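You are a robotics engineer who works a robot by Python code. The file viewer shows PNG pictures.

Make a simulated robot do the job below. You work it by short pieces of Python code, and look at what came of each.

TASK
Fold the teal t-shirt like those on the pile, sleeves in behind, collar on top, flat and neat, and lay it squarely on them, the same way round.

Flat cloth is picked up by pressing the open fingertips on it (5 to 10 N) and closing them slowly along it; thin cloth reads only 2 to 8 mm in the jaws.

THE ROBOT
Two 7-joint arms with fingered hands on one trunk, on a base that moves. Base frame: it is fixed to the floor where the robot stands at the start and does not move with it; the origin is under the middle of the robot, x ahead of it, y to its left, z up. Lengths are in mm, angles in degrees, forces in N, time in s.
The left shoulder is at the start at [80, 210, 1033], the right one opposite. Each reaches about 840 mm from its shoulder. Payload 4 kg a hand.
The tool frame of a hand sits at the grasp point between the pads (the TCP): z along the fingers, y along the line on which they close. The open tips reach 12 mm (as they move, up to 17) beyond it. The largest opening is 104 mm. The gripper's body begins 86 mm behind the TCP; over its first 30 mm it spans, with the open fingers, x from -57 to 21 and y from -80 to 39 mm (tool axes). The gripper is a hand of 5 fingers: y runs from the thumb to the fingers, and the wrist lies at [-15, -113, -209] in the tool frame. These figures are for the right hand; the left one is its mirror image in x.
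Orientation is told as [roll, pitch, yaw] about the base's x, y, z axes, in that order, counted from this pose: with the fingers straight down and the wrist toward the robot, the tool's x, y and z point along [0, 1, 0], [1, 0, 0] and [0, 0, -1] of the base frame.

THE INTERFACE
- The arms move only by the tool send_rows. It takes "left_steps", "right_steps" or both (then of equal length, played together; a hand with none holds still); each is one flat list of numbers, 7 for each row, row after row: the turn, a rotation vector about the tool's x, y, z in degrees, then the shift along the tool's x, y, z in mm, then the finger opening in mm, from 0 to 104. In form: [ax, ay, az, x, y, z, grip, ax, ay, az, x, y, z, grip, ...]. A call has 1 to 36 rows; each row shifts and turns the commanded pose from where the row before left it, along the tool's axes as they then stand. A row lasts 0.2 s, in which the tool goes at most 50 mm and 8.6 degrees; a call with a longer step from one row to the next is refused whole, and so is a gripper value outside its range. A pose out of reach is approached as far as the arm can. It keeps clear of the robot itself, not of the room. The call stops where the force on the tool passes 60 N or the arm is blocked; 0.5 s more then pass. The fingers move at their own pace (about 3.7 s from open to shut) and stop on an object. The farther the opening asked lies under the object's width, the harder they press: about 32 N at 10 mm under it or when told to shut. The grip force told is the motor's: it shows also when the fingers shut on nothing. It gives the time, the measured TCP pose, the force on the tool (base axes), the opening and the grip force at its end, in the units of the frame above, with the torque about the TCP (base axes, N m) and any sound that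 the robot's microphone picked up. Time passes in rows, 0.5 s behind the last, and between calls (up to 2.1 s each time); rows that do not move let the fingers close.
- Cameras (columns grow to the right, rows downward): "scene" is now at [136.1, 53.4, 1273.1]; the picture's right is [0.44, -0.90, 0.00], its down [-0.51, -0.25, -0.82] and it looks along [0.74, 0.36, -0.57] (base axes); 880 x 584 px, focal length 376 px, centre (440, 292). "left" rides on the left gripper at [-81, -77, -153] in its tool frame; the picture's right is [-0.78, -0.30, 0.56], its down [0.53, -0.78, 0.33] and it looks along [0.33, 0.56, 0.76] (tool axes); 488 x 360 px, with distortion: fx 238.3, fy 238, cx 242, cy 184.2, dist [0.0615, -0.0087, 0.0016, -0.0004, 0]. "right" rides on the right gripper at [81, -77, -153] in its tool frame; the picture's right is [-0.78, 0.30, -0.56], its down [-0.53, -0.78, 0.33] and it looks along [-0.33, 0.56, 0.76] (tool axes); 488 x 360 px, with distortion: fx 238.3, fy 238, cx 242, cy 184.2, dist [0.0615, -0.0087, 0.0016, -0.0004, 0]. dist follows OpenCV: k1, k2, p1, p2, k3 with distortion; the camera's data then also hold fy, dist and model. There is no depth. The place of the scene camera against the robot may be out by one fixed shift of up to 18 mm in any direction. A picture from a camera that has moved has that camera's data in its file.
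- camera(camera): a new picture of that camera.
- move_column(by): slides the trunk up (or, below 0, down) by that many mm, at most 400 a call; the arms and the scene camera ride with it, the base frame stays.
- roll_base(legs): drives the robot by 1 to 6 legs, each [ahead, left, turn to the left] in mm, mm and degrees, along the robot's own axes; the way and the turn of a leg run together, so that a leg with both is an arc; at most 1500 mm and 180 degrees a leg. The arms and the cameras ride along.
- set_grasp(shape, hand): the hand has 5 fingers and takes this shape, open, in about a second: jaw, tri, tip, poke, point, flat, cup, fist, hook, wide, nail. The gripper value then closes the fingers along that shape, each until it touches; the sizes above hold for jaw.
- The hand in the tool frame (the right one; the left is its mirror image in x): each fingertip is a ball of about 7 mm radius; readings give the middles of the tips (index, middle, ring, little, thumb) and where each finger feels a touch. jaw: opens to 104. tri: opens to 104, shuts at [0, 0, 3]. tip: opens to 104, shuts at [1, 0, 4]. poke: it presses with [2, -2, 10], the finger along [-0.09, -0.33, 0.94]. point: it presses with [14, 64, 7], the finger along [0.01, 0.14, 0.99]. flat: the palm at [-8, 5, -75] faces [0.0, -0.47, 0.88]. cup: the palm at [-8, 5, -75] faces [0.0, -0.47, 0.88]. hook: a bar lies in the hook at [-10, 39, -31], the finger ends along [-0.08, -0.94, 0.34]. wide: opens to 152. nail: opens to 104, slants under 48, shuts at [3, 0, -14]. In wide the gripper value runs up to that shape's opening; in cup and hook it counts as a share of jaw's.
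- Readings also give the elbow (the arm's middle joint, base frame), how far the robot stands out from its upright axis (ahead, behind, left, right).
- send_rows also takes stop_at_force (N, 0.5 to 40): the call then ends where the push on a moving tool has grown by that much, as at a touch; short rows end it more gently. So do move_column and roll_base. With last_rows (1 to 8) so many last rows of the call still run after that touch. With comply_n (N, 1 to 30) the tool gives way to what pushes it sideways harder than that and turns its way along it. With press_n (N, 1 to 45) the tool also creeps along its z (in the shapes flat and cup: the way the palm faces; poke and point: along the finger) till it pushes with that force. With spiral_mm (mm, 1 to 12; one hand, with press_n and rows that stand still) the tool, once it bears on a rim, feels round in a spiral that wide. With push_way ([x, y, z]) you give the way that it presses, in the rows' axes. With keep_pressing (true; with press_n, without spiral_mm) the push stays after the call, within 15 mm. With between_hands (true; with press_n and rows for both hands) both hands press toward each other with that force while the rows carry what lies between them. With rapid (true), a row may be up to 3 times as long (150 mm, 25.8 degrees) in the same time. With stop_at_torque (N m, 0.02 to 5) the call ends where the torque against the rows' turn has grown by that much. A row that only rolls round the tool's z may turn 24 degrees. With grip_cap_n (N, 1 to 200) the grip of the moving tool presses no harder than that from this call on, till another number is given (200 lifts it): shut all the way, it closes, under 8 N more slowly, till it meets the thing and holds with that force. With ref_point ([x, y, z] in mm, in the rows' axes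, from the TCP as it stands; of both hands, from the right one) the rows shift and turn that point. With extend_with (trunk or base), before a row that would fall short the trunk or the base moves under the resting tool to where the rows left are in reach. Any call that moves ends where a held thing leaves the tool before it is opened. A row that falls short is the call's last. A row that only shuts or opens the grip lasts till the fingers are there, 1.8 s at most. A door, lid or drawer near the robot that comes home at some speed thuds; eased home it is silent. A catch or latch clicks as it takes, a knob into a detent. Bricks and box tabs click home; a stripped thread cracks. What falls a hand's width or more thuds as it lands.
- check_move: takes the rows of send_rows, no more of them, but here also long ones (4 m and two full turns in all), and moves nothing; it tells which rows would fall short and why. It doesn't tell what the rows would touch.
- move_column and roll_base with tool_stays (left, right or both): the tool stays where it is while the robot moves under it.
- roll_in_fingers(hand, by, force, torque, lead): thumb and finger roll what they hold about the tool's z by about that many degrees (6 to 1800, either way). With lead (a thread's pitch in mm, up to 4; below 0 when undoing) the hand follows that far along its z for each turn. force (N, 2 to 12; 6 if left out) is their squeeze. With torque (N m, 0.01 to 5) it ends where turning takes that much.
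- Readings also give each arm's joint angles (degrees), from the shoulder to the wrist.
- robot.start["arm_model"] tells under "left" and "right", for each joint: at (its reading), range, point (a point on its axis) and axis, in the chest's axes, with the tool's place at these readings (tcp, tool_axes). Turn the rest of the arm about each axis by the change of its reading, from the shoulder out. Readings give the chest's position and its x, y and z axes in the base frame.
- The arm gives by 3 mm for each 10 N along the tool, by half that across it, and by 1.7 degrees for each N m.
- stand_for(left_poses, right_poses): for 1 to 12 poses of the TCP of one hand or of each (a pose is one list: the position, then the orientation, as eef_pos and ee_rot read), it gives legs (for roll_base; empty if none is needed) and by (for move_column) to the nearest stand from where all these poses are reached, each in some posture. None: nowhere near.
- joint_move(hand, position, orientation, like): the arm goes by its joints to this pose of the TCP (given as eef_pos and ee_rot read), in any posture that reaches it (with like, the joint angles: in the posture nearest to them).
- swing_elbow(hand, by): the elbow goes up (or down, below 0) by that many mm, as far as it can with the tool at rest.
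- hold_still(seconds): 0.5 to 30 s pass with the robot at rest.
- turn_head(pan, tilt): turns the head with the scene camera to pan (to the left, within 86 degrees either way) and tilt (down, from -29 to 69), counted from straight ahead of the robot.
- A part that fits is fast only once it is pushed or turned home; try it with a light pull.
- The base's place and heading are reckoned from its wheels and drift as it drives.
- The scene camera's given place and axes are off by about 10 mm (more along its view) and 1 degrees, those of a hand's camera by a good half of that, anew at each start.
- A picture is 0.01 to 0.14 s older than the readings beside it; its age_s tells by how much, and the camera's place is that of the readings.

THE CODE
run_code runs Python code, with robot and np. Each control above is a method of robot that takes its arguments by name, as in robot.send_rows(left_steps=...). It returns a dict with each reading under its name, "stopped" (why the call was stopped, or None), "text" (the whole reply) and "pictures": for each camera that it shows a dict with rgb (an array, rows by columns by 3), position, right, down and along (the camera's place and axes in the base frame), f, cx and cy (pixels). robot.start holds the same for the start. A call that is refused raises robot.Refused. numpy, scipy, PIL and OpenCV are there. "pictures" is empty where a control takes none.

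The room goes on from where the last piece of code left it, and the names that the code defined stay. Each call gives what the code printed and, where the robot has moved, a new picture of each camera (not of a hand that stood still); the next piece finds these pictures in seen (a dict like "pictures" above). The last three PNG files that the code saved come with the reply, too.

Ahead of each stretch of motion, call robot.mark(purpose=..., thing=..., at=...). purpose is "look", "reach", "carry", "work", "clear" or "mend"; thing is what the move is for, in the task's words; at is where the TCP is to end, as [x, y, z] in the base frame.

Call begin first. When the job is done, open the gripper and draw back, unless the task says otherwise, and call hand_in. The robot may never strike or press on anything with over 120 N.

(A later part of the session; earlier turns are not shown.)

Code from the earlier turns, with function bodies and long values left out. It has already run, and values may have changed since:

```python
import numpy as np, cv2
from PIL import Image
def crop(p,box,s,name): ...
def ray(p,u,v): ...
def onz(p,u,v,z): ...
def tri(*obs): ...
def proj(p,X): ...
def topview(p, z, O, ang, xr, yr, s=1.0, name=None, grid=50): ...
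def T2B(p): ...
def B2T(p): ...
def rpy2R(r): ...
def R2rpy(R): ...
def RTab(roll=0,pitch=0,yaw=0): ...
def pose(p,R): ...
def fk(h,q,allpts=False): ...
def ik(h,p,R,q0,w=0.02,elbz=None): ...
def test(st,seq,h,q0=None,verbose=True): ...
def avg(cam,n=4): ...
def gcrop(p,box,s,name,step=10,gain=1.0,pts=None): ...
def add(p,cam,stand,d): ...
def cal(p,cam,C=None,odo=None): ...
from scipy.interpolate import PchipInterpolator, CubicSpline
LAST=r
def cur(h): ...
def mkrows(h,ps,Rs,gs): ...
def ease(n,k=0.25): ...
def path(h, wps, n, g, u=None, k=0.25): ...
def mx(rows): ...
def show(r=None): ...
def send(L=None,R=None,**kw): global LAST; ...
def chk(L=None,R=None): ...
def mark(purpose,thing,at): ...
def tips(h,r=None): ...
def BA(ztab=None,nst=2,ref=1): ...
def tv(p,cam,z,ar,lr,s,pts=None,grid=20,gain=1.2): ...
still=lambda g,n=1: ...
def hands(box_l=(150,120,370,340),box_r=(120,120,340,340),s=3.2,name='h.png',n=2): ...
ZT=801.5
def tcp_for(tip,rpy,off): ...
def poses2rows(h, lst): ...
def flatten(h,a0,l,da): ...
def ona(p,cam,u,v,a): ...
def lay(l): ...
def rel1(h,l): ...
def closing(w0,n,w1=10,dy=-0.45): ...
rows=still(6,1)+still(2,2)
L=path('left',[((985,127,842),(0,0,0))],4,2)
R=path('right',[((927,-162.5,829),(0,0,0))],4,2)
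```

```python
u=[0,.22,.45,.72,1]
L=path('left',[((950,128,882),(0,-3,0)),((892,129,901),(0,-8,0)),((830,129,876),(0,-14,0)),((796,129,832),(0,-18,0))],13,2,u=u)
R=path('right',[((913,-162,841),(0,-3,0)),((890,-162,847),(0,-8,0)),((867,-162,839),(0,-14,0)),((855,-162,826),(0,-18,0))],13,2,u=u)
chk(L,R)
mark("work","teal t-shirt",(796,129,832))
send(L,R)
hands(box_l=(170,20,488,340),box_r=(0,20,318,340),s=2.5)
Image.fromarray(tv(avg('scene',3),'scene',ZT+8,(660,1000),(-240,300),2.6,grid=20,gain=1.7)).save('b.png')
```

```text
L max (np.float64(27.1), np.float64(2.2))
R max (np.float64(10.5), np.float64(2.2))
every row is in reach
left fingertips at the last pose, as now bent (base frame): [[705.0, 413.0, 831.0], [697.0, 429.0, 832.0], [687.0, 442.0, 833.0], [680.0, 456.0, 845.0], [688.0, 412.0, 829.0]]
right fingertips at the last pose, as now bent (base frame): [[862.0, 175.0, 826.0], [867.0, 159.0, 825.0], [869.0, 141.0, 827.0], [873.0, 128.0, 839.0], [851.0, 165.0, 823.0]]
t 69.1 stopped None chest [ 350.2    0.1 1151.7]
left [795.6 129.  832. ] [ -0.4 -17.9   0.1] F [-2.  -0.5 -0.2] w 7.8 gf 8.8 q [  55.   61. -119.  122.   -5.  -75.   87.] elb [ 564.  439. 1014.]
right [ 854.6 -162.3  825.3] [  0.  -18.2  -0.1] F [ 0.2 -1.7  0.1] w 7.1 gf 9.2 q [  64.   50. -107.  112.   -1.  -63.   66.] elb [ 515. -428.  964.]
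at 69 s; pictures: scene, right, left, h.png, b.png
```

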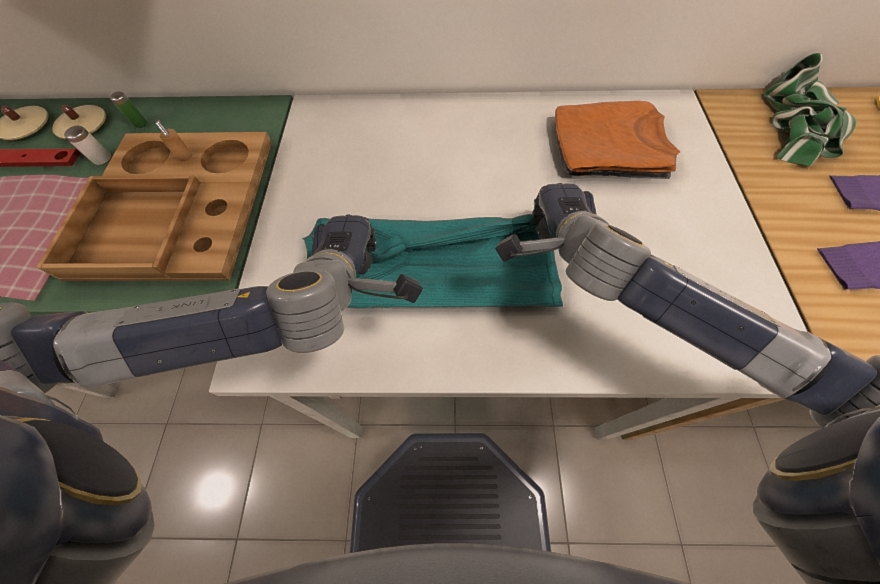

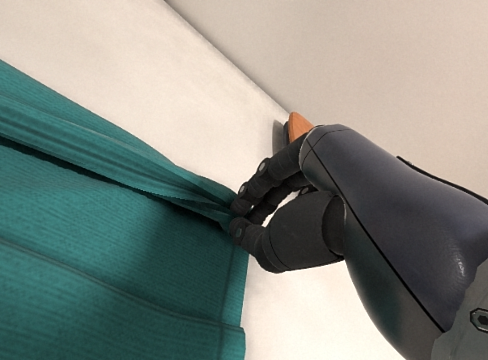

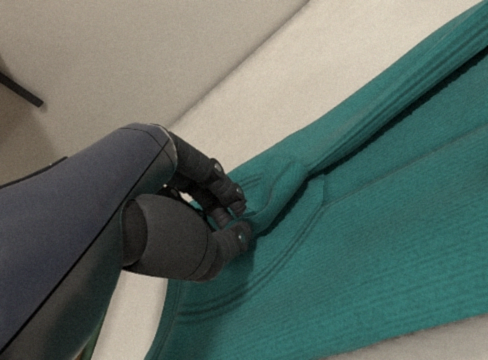

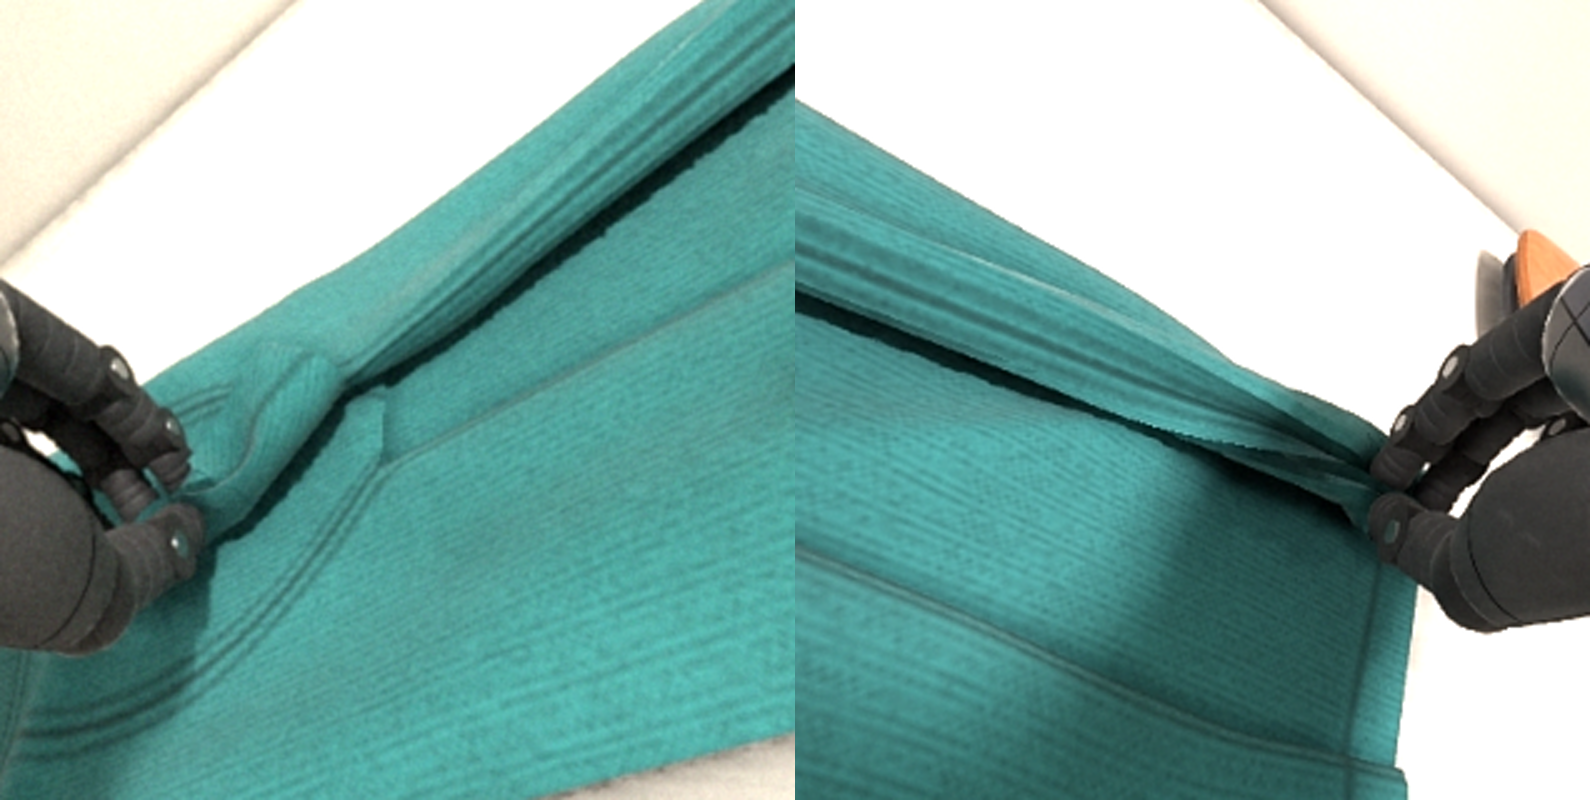

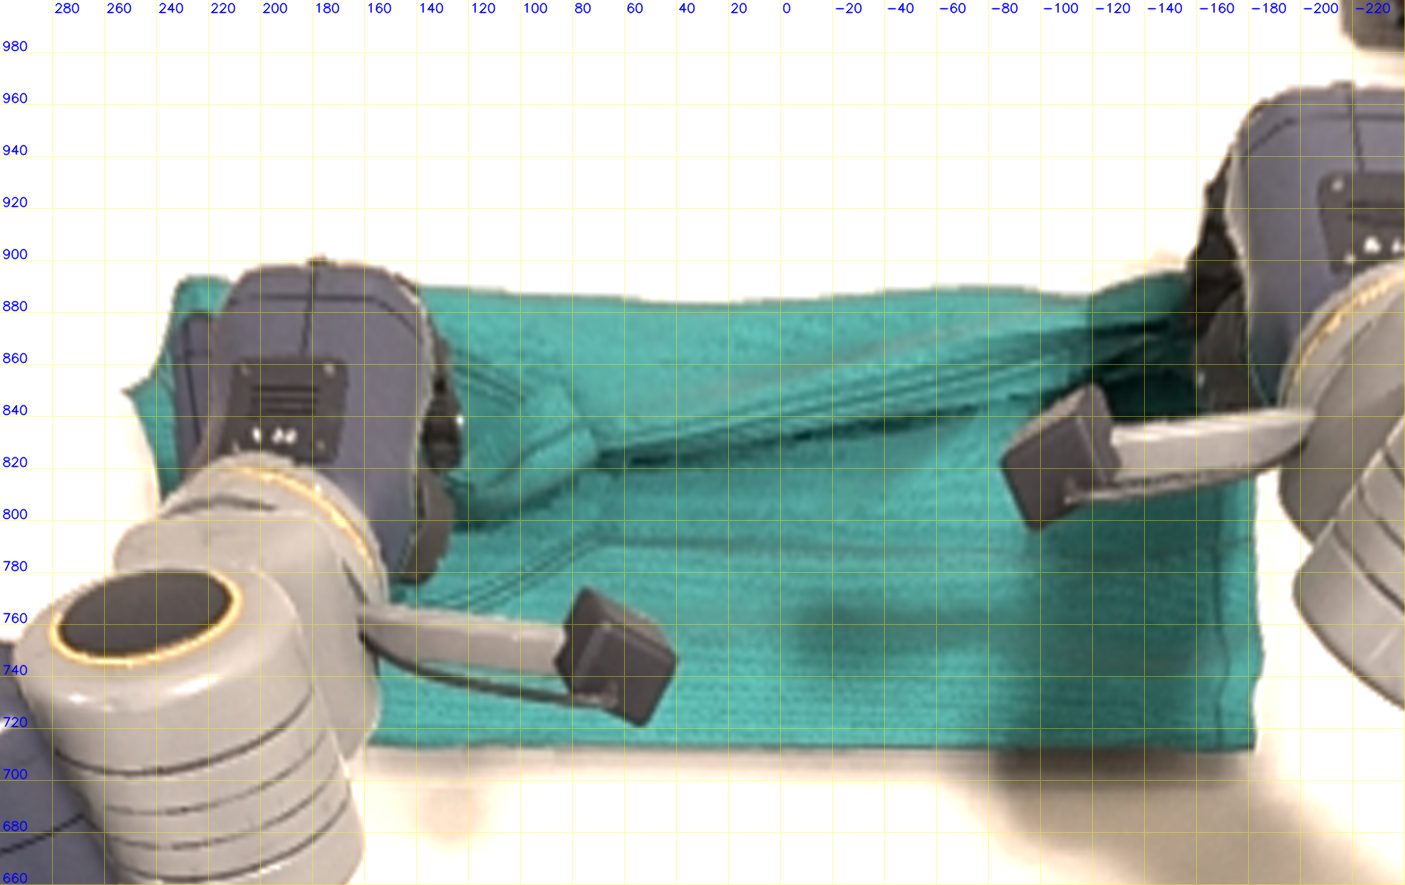

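```python
def rel2(h,l,a0,z0,a1,z1,p0,p1,wend=40,n=7):
    lst=[]
    for i in range(n):
        s=(i+1)/n;g=min(wend,12+(wend-12)*(i+1)/(n-2));w=min(wend,8+(wend-8)*s);p=p0+(p1-p0)*s
        lst.append((tcp_for((a0+(a1-a0)*s,l,z0+(z1-z0)*s),(0,p,0),[0,7.5+w/2,3.5]),(0,p,0),g))
    return lst
print(B2T(tips('left')[0]),B2T(tips('right')[0]))
L=poses2rows('left',rel2('left',129,806.5,831.5,800,826,-18,-6));R=poses2rows('right',rel2('right',-162.3,865,824.5,861,822,-18,-4))
chk(L,R)
mark("clear","teal t-shirt",(772,129,827))
send(L,R)
hands(box_l=(170,20,488,340),box_r=(0,20,318,340),s=2.5)
```

```text
[806.7 122.6 831.7] [ 865.4 -156.2  824.4]
L max (np.float64(4.6), np.float64(1.7))
R max (np.float64(4.6), np.float64(2.2))
every row is in reach
left fingertips at the last pose, as now bent (base frame): [[683.0, 404.0, 823.0], [676.0, 420.0, 824.0], [666.0, 433.0, 826.0], [660.0, 448.0, 839.0], [667.0, 403.0, 825.0]]
right fingertips at the last pose, as now bent (base frame): [[842.0, 167.0, 821.0], [847.0, 151.0, 821.0], [850.0, 133.0, 824.0], [856.0, 121.0, 836.0], [831.0, 157.0, 822.0]]
t 71.0 stopped None chest [ 350.4    0.2 1151.9]
left [772.4 129.1 827.2] [ 0.1 -6.  -0. ] F [0.9 0.3 0.3] w 38.2 gf 0.1 q [  53.   63. -112.  123.   14.  -79.   81.] elb [ 576.  438. 1024.]
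right [ 833.  -162.3  823.7] [ 0.1 -4.2 -0.1] F [ 0.3 -2.2  0.2] w 39.3 gf 0.0 q [ 58.  56. -99. 112.  21. -72.  60.] elb [ 546. -432.  987.]
at 71 s; pictures: scene, right, left, h.png
```

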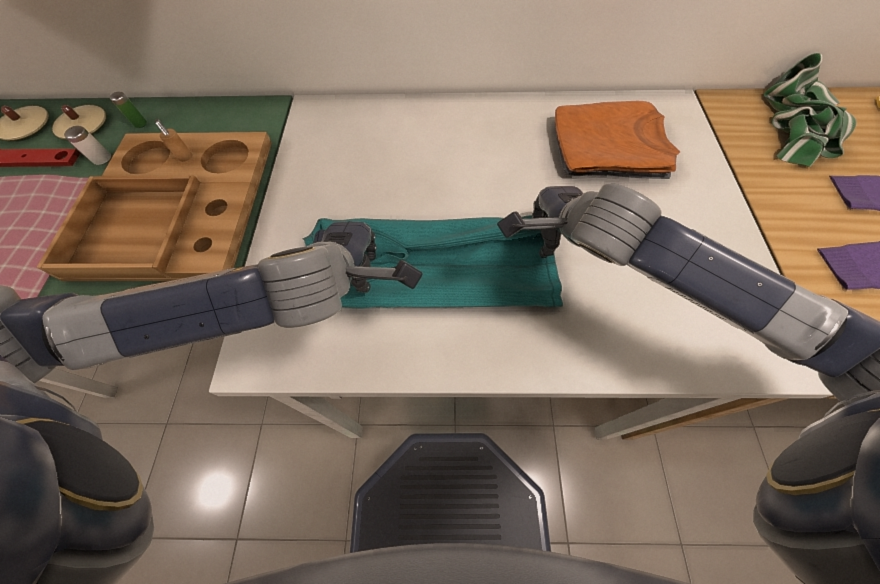

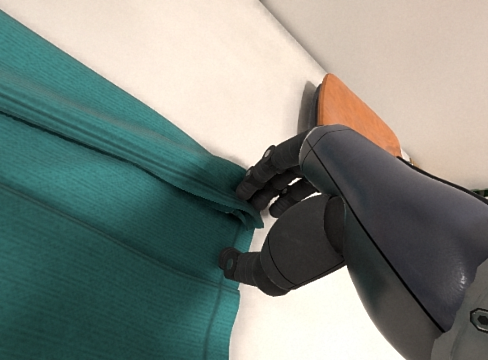

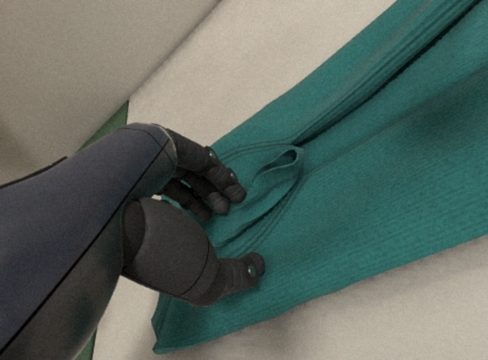

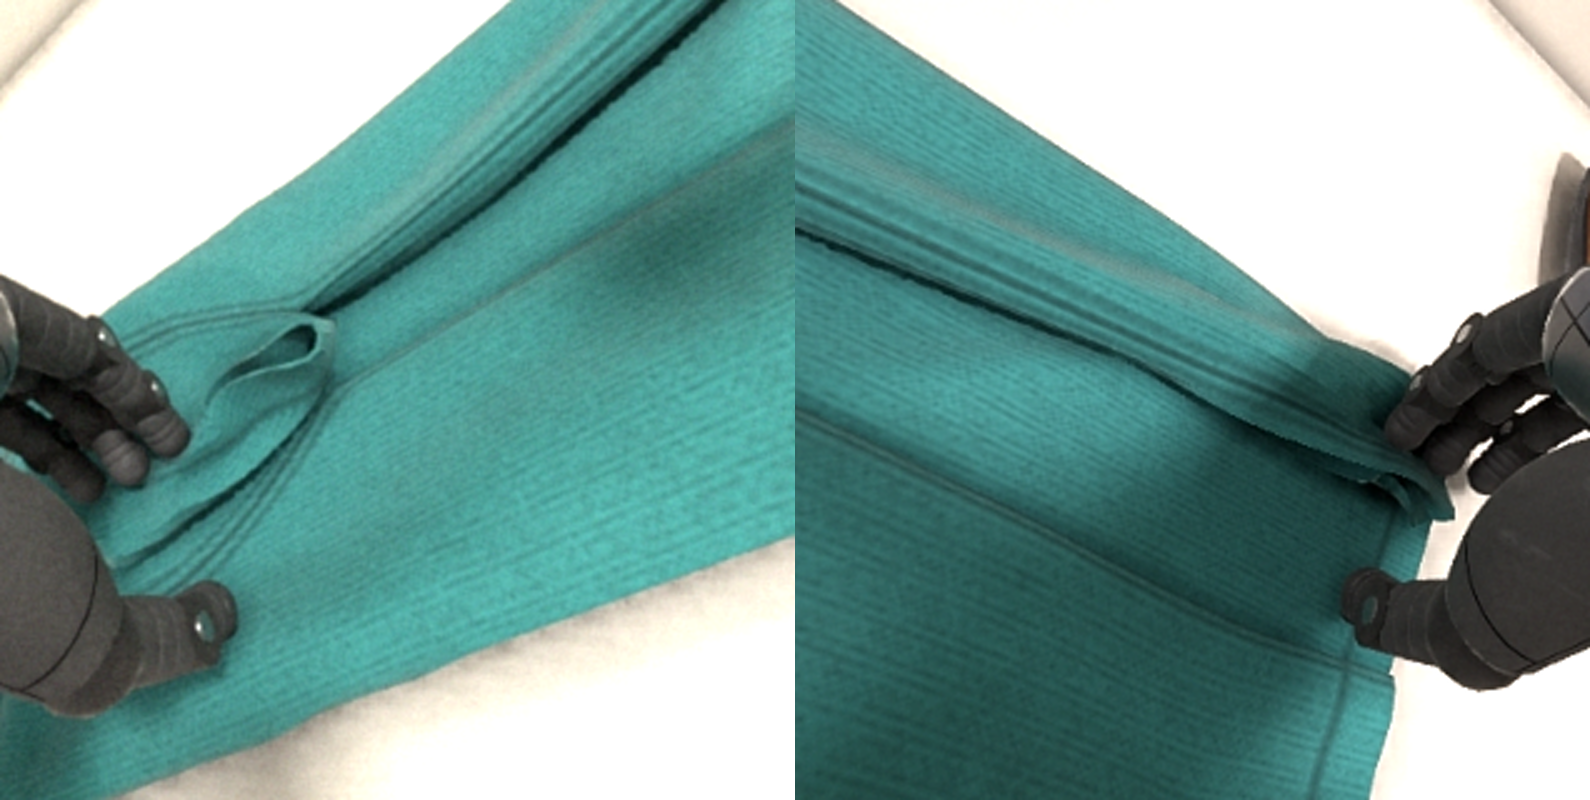

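```python
qLc=np.array(LAST['left_joint angles']);qRc=np.array(LAST['right_joint angles'])
def trial(title,st,sL,sR):
    print(title,st);test(st,sL,'left',qLc);test(st,sR,'right',qRc)
def s3(a,y): return [('start',(a,222,815),(0,0,y)),('top',(a,22,1005),(0,0,y)),('end',(a,-165,835),(0,0,y)),('fold',(a,10,818),(0,0,y)),('lift',(a,-100,1075),(0,0,y))]
trial('X left far',(350,0,1152),s3(866,-80),s3(738,80))
trial('Y right far',(350,0,1152),s3(738,-80),s3(866,80))
def s4(a,y,ro): return [('hang',(a,-460,1080),(ro,0,y)),('mid',(a,-340,960),(ro,0,y)),('end',(a,-245,858),(ro,0,y))]
trial('X left far',(420,-280,1152),s4(1133,-75,20),s4(1005,75,-20))
trial('Y right far',(420,-220,1152),s4(1005,-75,20),s4(1133,75,-20))
```

```text
X left far (350, 0, 1152)
l start      err   0.0  0.0 q [ 50.  56. -67.  70.  85. -83. -70.] elb [572. 407. 979.] wr [ 861.  336. 1024.]
l top        err   0.0  0.0 q [ 24.  77. -60.  77.  89. -84. -31.] elb [ 687.  341. 1079.] wr [ 861.  136. 1214.]
l end        err   0.0  0.0 q [ -5.  66. -69.  54.  77. -59. -30.] elb [ 701.  203. 1026.] wr [ 861.  -51. 1044.]
l fold       err   0.0  0.0 q [ 25.  58. -73.  73.  79. -67. -43.] elb [648. 332. 989.] wr [ 861.  124. 1027.]
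l lift       err   0.0  0.0 q [  4.  90. -60.  62.  90. -82. -22.] elb [ 726.  245. 1146.] wr [ 861.   14. 1284.]
r start      err   0.0  0.0 q [ -9.  64. -82.  73.  63. -52.  -1.] elb [ 696. -191. 1018.] wr [ 733.  108. 1024.]
r top        err   0.0  0.0 q [ 26.  76. -65. 105.  86. -81.  -5.] elb [ 682. -353. 1073.] wr [ 733.  -92. 1214.]
r end        err   0.0  0.0 q [ 70.  56. -89. 106.  84. -74. -49.] elb [ 494. -452.  983.] wr [ 733. -279. 1044.]
r fold       err   0.0  0.0 q [ 37.  51. -87. 102.  65. -65. -21.] elb [ 602. -367.  962.] wr [ 733. -104. 1027.]
r lift       err   0.0  0.0 q [ 44.  82. -52. 105. 104. -93. -16.] elb [ 631. -427. 1098.] wr [ 733. -214. 1284.]
Y right far (350, 0, 1152)
l start      err   0.0  0.0 q [ 78.  49. -85. 100.  83. -83. -62.] elb [457. 434. 957.] wr [ 733.  336. 1024.]
l top        err   0.0  0.0 q [ 36.  77. -66. 108.  92. -80. -10.] elb [ 653.  392. 1078.] wr [ 733.  136. 1214.]
l end        err   0.0  0.0 q [  4.  62. -82.  85.  63. -58.  -2.] elb [ 690.  245. 1010.] wr [ 733.  -51. 1044.]
l fold       err   0.0  0.0 q [ 42.  59. -94. 103.  72. -59. -22.] elb [606. 395. 999.] wr [ 733.  124. 1027.]
l lift       err   0.0  0.0 q [ 13.  95. -67.  93.  95. -76.   2.] elb [ 716.  292. 1170.] wr [ 733.   14. 1284.]
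r start      err   0.0  0.0 q [-19.  67. -64.  39.  75. -55. -34.] elb [ 692. -141. 1027.] wr [ 861.  108. 1024.]
r top        err   0.0  0.0 q [ 15.  76. -57.  74.  84. -84. -27.] elb [ 703. -304. 1071.] wr [ 861.  -92. 1214.]
r end        err   0.0  0.0 q [ 43.  55. -64.  75.  81. -82. -60.] elb [ 591. -390.  972.] wr [ 861. -279. 1044.]
r fold       err   0.0  0.0 q [ 20.  55. -66.  72.  73. -69. -42.] elb [ 649. -311.  973.] wr [ 861. -104. 1027.]
r lift       err   0.0  0.0 q [ 29.  82. -49.  75.  93. -98. -34.] elb [ 680. -367. 1099.] wr [ 861. -214. 1284.]
X left far (420, -280, 1152)
l hang       err  24.9  3.5 q [-26. 100. -56.   4.  72. -60. -54.] elb [ 772. -190. 1195.] wr [1015. -349. 1269.]
l mid        err   0.0  0.0 q [ -7.  84. -56.  25.  73. -60. -57.] elb [ 795.  -92. 1109.] wr [1048. -245. 1162.]
l end        err   0.0  0.0 q [  6.  70. -55.  33.  74. -56. -68.] elb [ 774.  -28. 1042.] wr [1048. -150. 1060.]
r hang       err   0.0  0.0 q [ 38.  83. -51.  77.  85. -86. -48.] elb [ 720. -688. 1101.] wr [ 920. -555. 1282.]
r mid        err   0.0  0.0 q [ 28.  69. -62.  82.  69. -72. -38.] elb [ 735. -637. 1038.] wr [ 920. -435. 1162.]
r end        err   0.0  0.0 q [ 15.  61. -69.  73.  56. -58. -32.] elb [ 744. -576. 1000.] wr [ 920. -340. 1060.]
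Y right far (420, -220, 1152)
l hang       err   0.0  0.0 q [-25.  97. -66.  32.  70. -67. -26.] elb [ 777. -121. 1182.] wr [ 920. -365. 1282.]
l mid        err   0.0  0.0 q [  2.  79. -71.  66.  65. -62. -21.] elb [ 791.   16. 1090.] wr [ 920. -245. 1162.]
l end        err   0.0  0.0 q [ 19.  66. -77.  74.  62. -53. -30.] elb [ 749.   94. 1025.] wr [ 920. -150. 1060.]
r hang       err   0.1  0.0 q [ 21.  94. -45.  24.  81. -85. -80.] elb [ 773. -554. 1161.] wr [1048. -555. 1282.]
r mid        err   0.0  0.0 q [ 16.  78. -50.  40.  75. -70. -68.] elb [ 774. -524. 1077.] wr [1048. -435. 1162.]
r end        err   0.0  0.0 q [  3.  70. -53.  32.  71. -56. -67.] elb [ 775. -465. 1040.] wr [1048. -340. 1060.]
at 71 s; pictures: none, as the robot has not moved
```

```python
FO40=[0,27.3,3.8]
def sweep(l,pts): return [(tcp_for((a,l,z),(0,p,0),FO40),(0,p,0),41) for a,z,p in pts]
lstL=sweep(129,[(795,823,-3),(786,821,0),(775,820.5,2),(764,820.5,3),(754,822,3),(748,832,2)])
lstR=sweep(-162.3,[(857,819.5,-1),(849,818,2),(840,817.5,4),(831,817.5,5),(822,819,5),(817,829,4)])
def cont(lst,wps,n,g):
    p0=np.array(lst[-1][0]);Ps=np.array([p0]+[w[0] for w in wps],float);Es=np.array([lst[-1][1]]+[w[1] for w in wps],float)
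    d=np.linalg.norm(np.diff(Ps,axis=0),axis=1);u=np.r_[0,np.cumsum(d)]/d.sum();s=ease(n)
    return lst+[(p,tuple(e),g) for p,e in zip(PchipInterpolator(u,Ps)(s),np.outer(1-s,Es[0])+np.outer(s,Es[-1]))]
lstL=cont(lstL,[((722,150,875),0*np.ones(3)),((734,228,880),(0,-5,-82))],13,41)
lstR=cont(lstR,[((800,-165,885),0*np.ones(3)),((850,-165,960),(0,0,45))],13,41)
L=poses2rows('left',lstL);R=poses2rows('right',lstR)
chk(L,R)
mark("work","teal t-shirt",(734,228,880))
send(L,R)
P9={c:avg(c,4) for c in ('scene','left','right')}
Image.fromarray(tv(P9['scene'],'scene',ZT+8,(660,960),(-240,300),2.8,grid=20,gain=1.7)).save('b.png')
gcrop(P9['scene'],(280,190,590,330),5,'a.png',gain=1.7)
```

```text
L max (np.float64(13.5), np.float64(8.0))
R max (np.float64(14.3), np.float64(4.4))
every row is in reach
left fingertips at the last pose, as now bent (base frame): [[606.0, 457.0, 878.0], [621.0, 465.0, 878.0], [635.0, 473.0, 881.0], [649.0, 481.0, 894.0], [584.0, 508.0, 874.0]]
right fingertips at the last pose, as now bent (base frame): [[857.0, 189.0, 956.0], [873.0, 182.0, 956.0], [889.0, 176.0, 960.0], [902.0, 172.0, 972.0], [841.0, 136.0, 957.0]]
t 75.5 stopped None chest [ 350.3    0.4 1151.9]
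left [733.7 228.6 880. ] [  0.3  -5.  -82.1] F [ 1.4 -0.2 -0.2] w 39.3 gf 0.0 q [  78.   84. -100.  103.  120.  -61.  -70.] elb [ 468.  507. 1121.]
right [ 850.6 -164.6  960. ] [ 0.2  0.3 45.1] F [ 0.9 -2.2 -1. ] w 40.5 gf 0.1 q [ 55.  76. -74. 100.  81. -71.  -4.] elb [ 580. -458. 1074.]
at 76 s; pictures: scene, right, left, b.png, a.png
```

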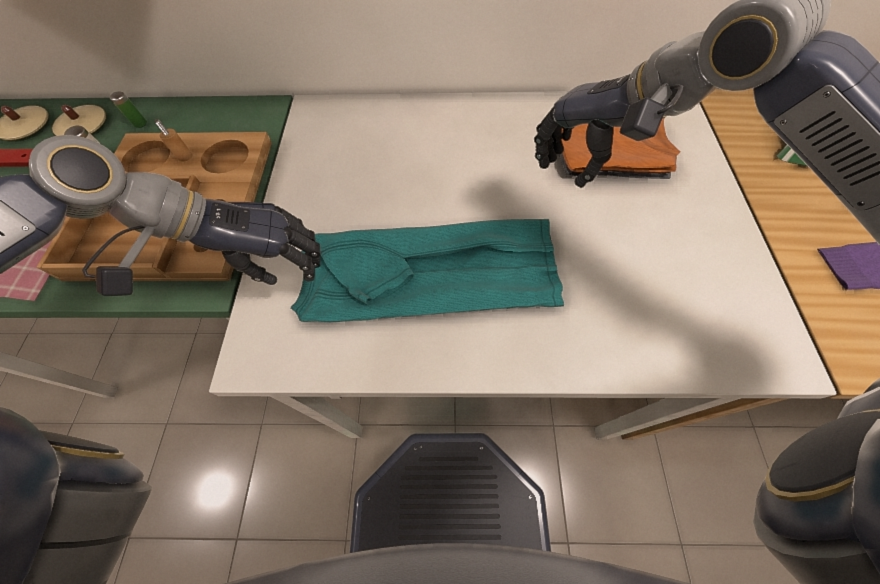

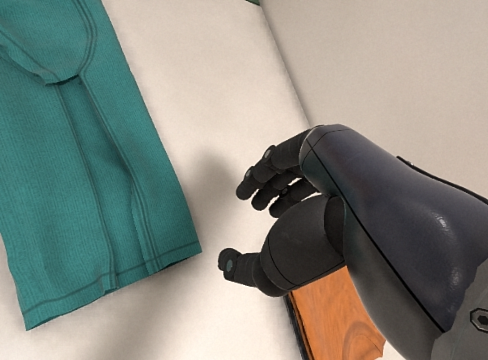

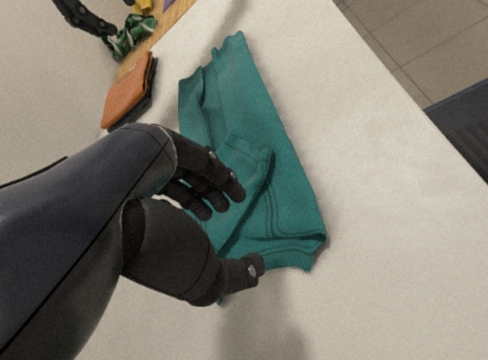

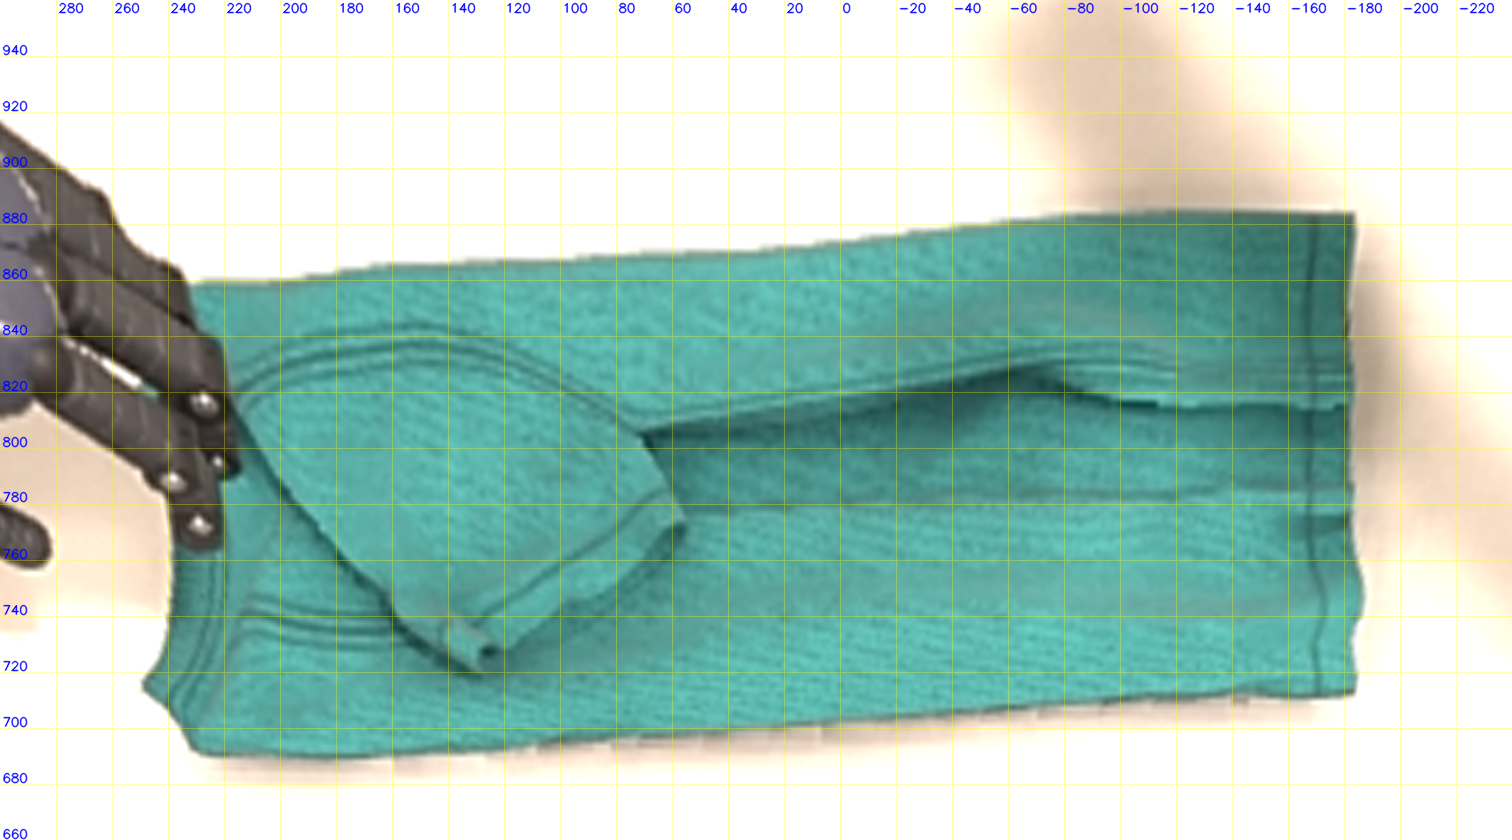

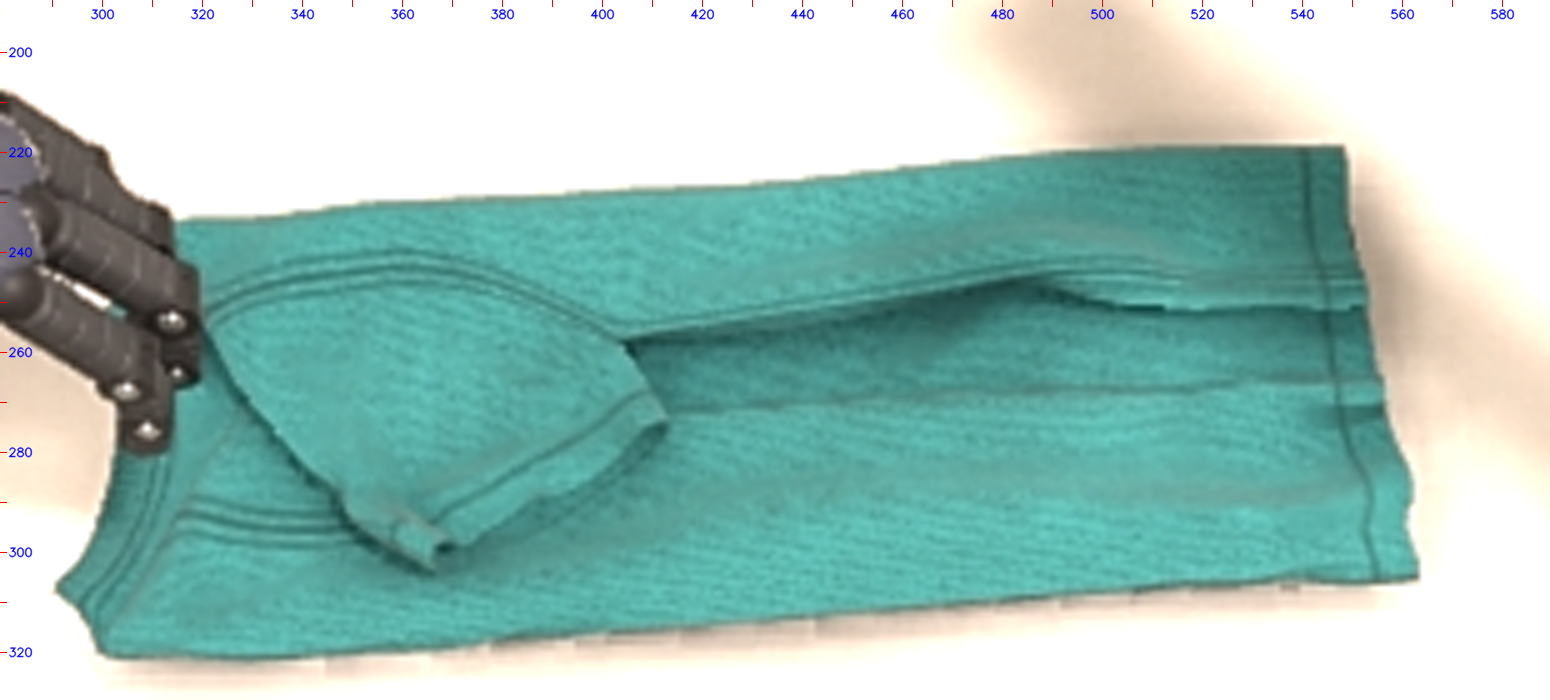

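```python
a=tv(P9['left'],'left',ZT+6,(660,920),(100,300),3.4,gain=1.7);b=tv(P9['right'],'right',ZT+6,(660,920),(-220,40),3.4,gain=1.3)
Image.fromarray(np.hstack([a,b])).save('a.png')
gcrop(P9['left'],(160,20,360,320),4,'b.png',gain=1.8)
```

```text
at 76 s; pictures: a.png, b.png
```

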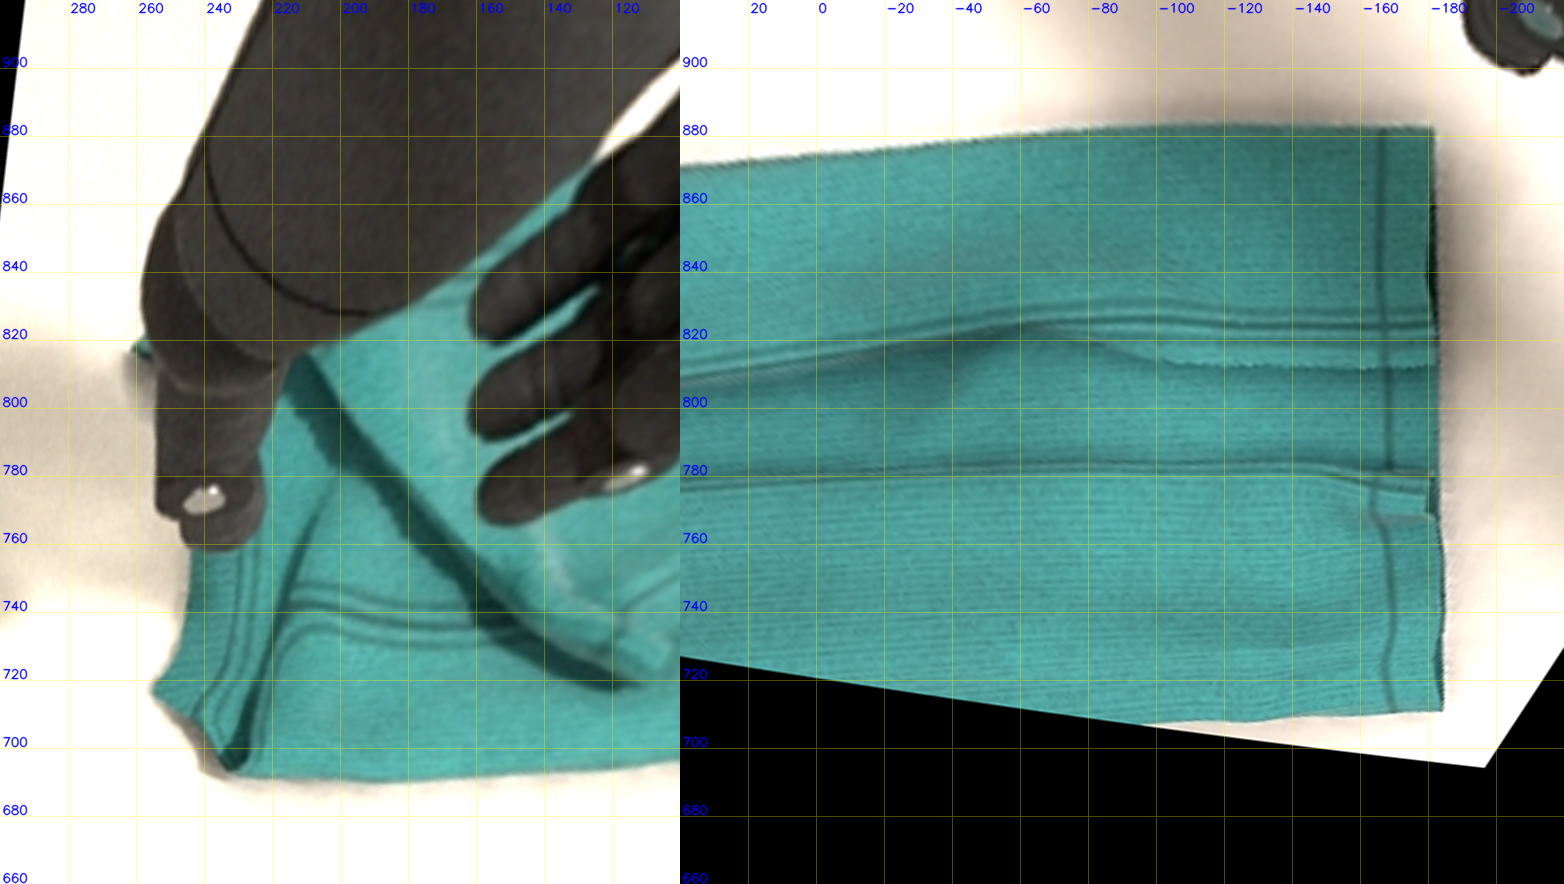

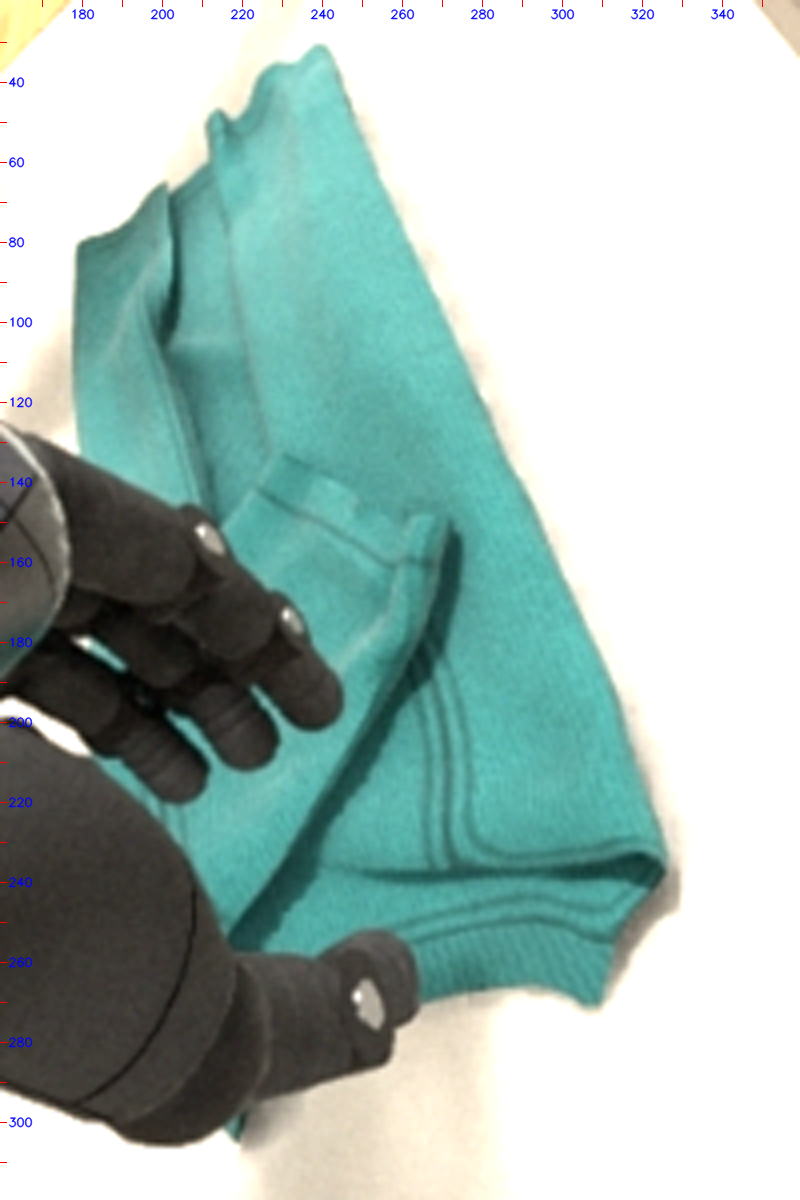

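```python
L=path('left',[((704,226,845),(0,-5,-86))],13,41)
R=path('right',[((848,60,940),(0,1,70)),((843,215,885),(0,2,83)),((842,230,845),(0,2,85))],13,41)
chk(L,R)
```

```text
L max (np.float64(4.5), np.float64(0.4))
R max (np.float64(46.9), np.float64(4.7))
every row is in reach
left fingertips at the last pose, as now bent (base frame): [[578.0, 443.0, 843.0], [593.0, 449.0, 843.0], [608.0, 457.0, 846.0], [623.0, 463.0, 859.0], [559.0, 495.0, 839.0]]
right fingertips at the last pose, as now bent (base frame): [[684.0, 549.0, 840.0], [701.0, 554.0, 840.0], [717.0, 560.0, 844.0], [730.0, 567.0, 856.0], [706.0, 498.0, 843.0]]
at 76 s; pictures: scene
```

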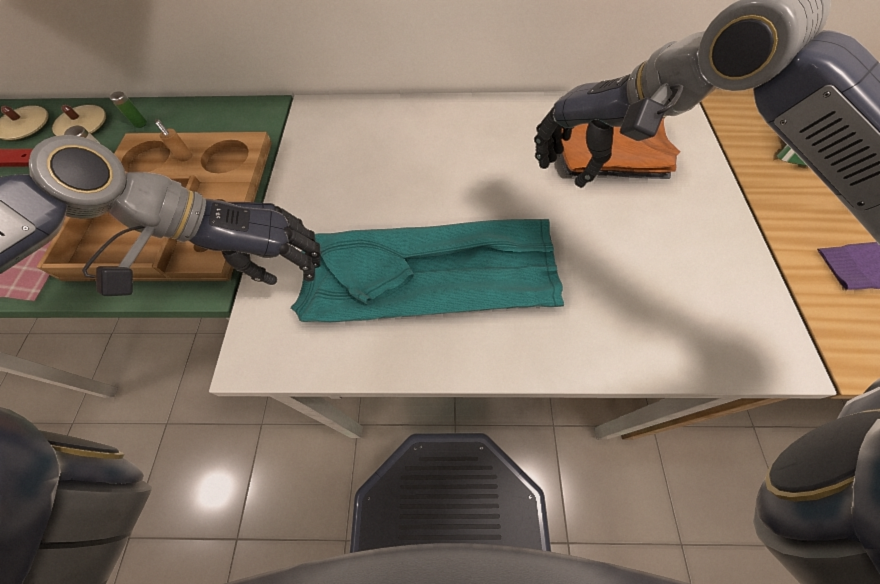

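```python
mark("reach","teal t-shirt",(842,230,815))
send(L,R)
P10={c:avg(c,3) for c in ('scene','left','right')}
a=tv(P10['left'],'left',ZT+6,(660,900),(140,300),4,[B2T(t) for t in tips('left')],gain=1.7);b=tv(P10['right'],'right',ZT+6,(660,900),(140,300),4,[B2T(t) for t in tips('right')],gain=1.4)
Image.fromarray(np.hstack([a,b])).save('a.png')
```

```text
t 79.1 stopped None chest [ 350.8    2.2 1151.6]
left [704.4 226.2 844.5] [ -0.1  -5.3 -85.9] F [0.7 1.  1.1] w 39.3 gf 0.0 q [  81.   80. -106.  105.  117.  -61.  -75.] elb [ 453.  505. 1103.]
right [842.6 230.5 844.9] [-0.4  2.2 84.8] F [-0.1 -0.8  1.7] w 40.5 gf 0.1 q [-17.  74. -75.  45.  85. -57. -31.] elb [ 708. -146. 1062.]
at 79 s; pictures: scene, right, left, a.png
```

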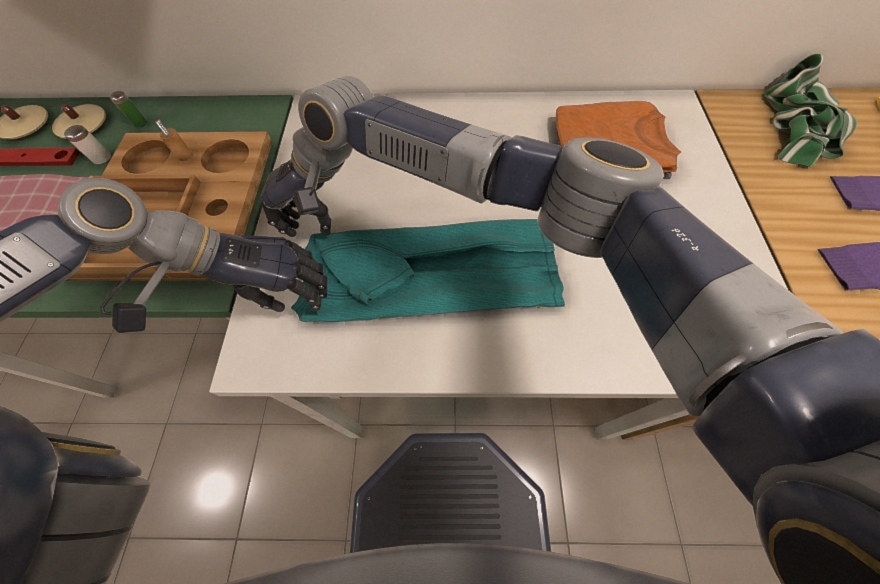

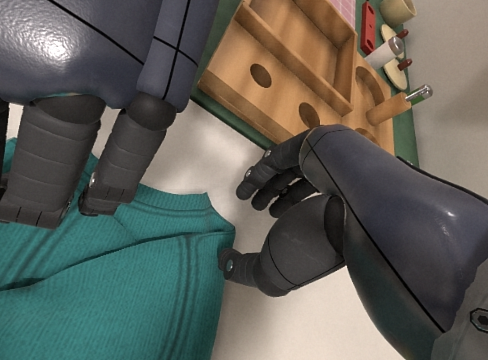

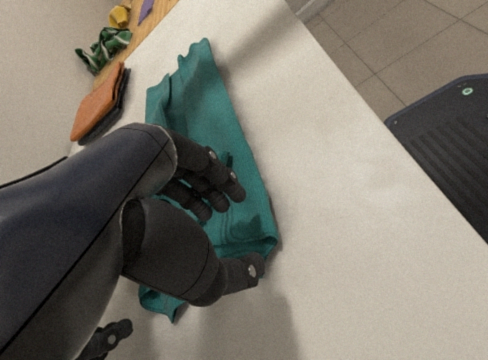

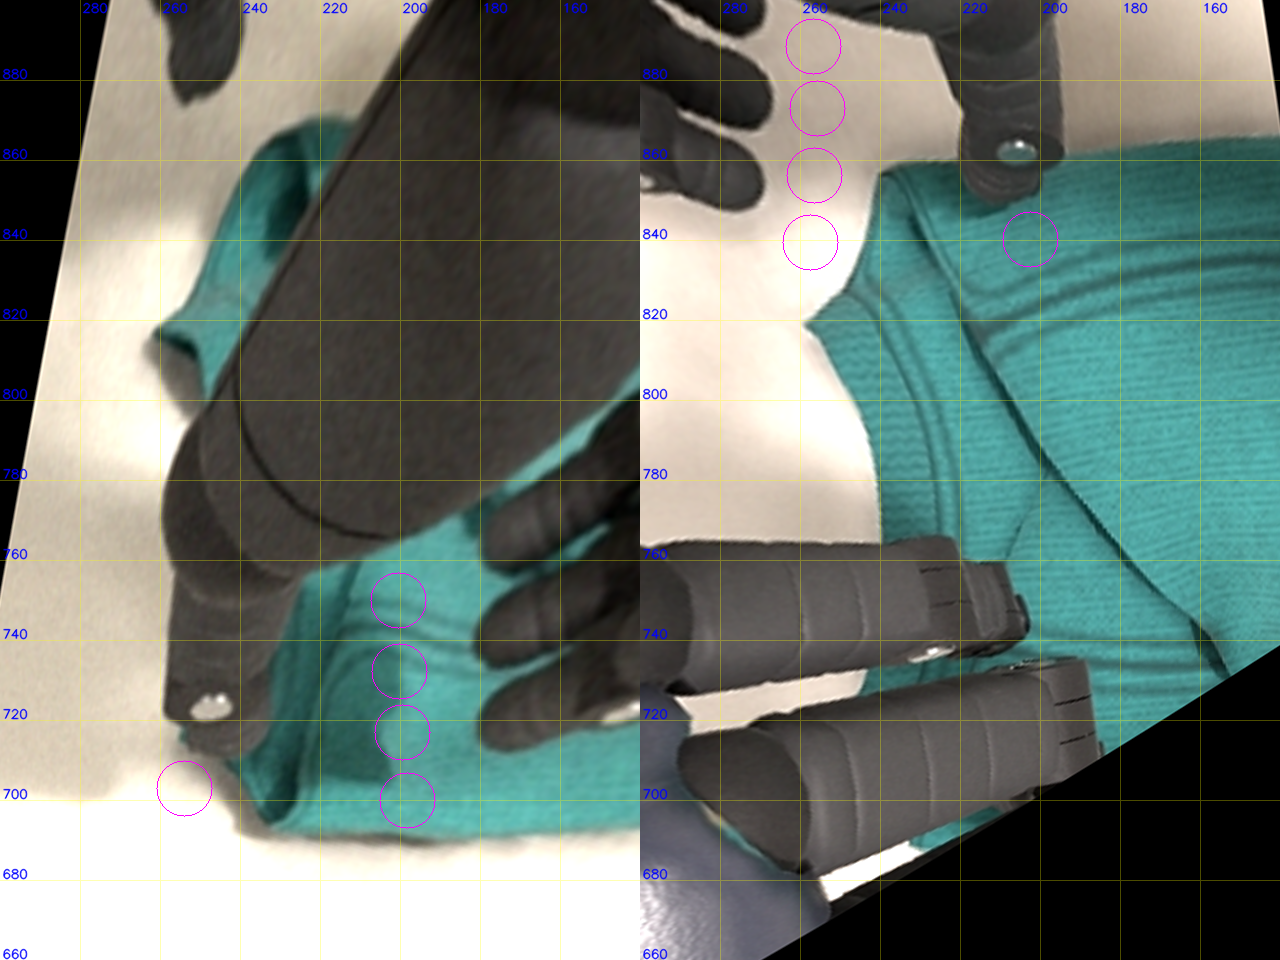

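```python
L=path('left',[((705,226,818),(0,-5,-86))],3,41);R=path('right',[((840,229,817),(0,2,85))],3,41)
send(L,R)
mark("work","teal t-shirt",(840,215,813))
L=still(41,4)+closing(41,8,w1=12,dy=0.5)+still(12,1);R=still(41,4)+closing(41,8,w1=12,dy=-0.55)+still(12,1)
send(L,R,press_n=5,grip_cap_n=9)
print(LAST['left_fingertips'],LAST['right_fingertips'])
hands(box_l=(170,150,330,310),box_r=(160,150,320,310),s=4.6)
```

```text
t 80.2 stopped None chest [ 350.7    2.1 1152. ]
left [704.9 225.2 817.3] [ -0.2  -4.9 -85.9] F [ 0.4  1.2 -0.3] w 39.3 gf 0.1 q [  80.   77. -109.  103.  115.  -58.  -77.] elb [ 458.  503. 1091.]
right [839.7 228.1 817.2] [ 0.2  1.8 85.4] F [-1.3 -1.1  1.3] w 40.5 gf 0.1 q [-17.  70. -75.  43.  85. -55. -34.] elb [ 703. -146. 1047.]
t 83.3 stopped None chest [ 350.     1.9 1152. ]
left [706.2 210.6 812.9] [  0.   -4.9 -85.9] F [ 0.7 -0.3  4.1] w 16.1 gf 9.3 q [  79.   76. -110.  103.  113.  -56.  -74.] elb [ 466.  501. 1085.]
right [838.3 213.7 812.5] [ 0.3  1.5 85.4] F [-0.3 -0.8  5. ] w 15.4 gf 8.7 q [-14.  69. -75.  47.  84. -55. -33.] elb [ 703. -162. 1039.]
[[-5.6, 10.7, 3.5], [11.4, 14.0, 2.1], [27.1, 10.9, 0.0], [43.7, 12.8, -11.5], [-1.1, -7.5, -0.3]] [[5.9, 11.0, 3.1], [-10.9, 11.4, 3.1], [-28.4, 9.5, 0.2], [-43.9, 11.9, -12.0], [-0.3, -6.0, -0.2]]
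at 84 s; pictures: scene, right, left, h.png
```

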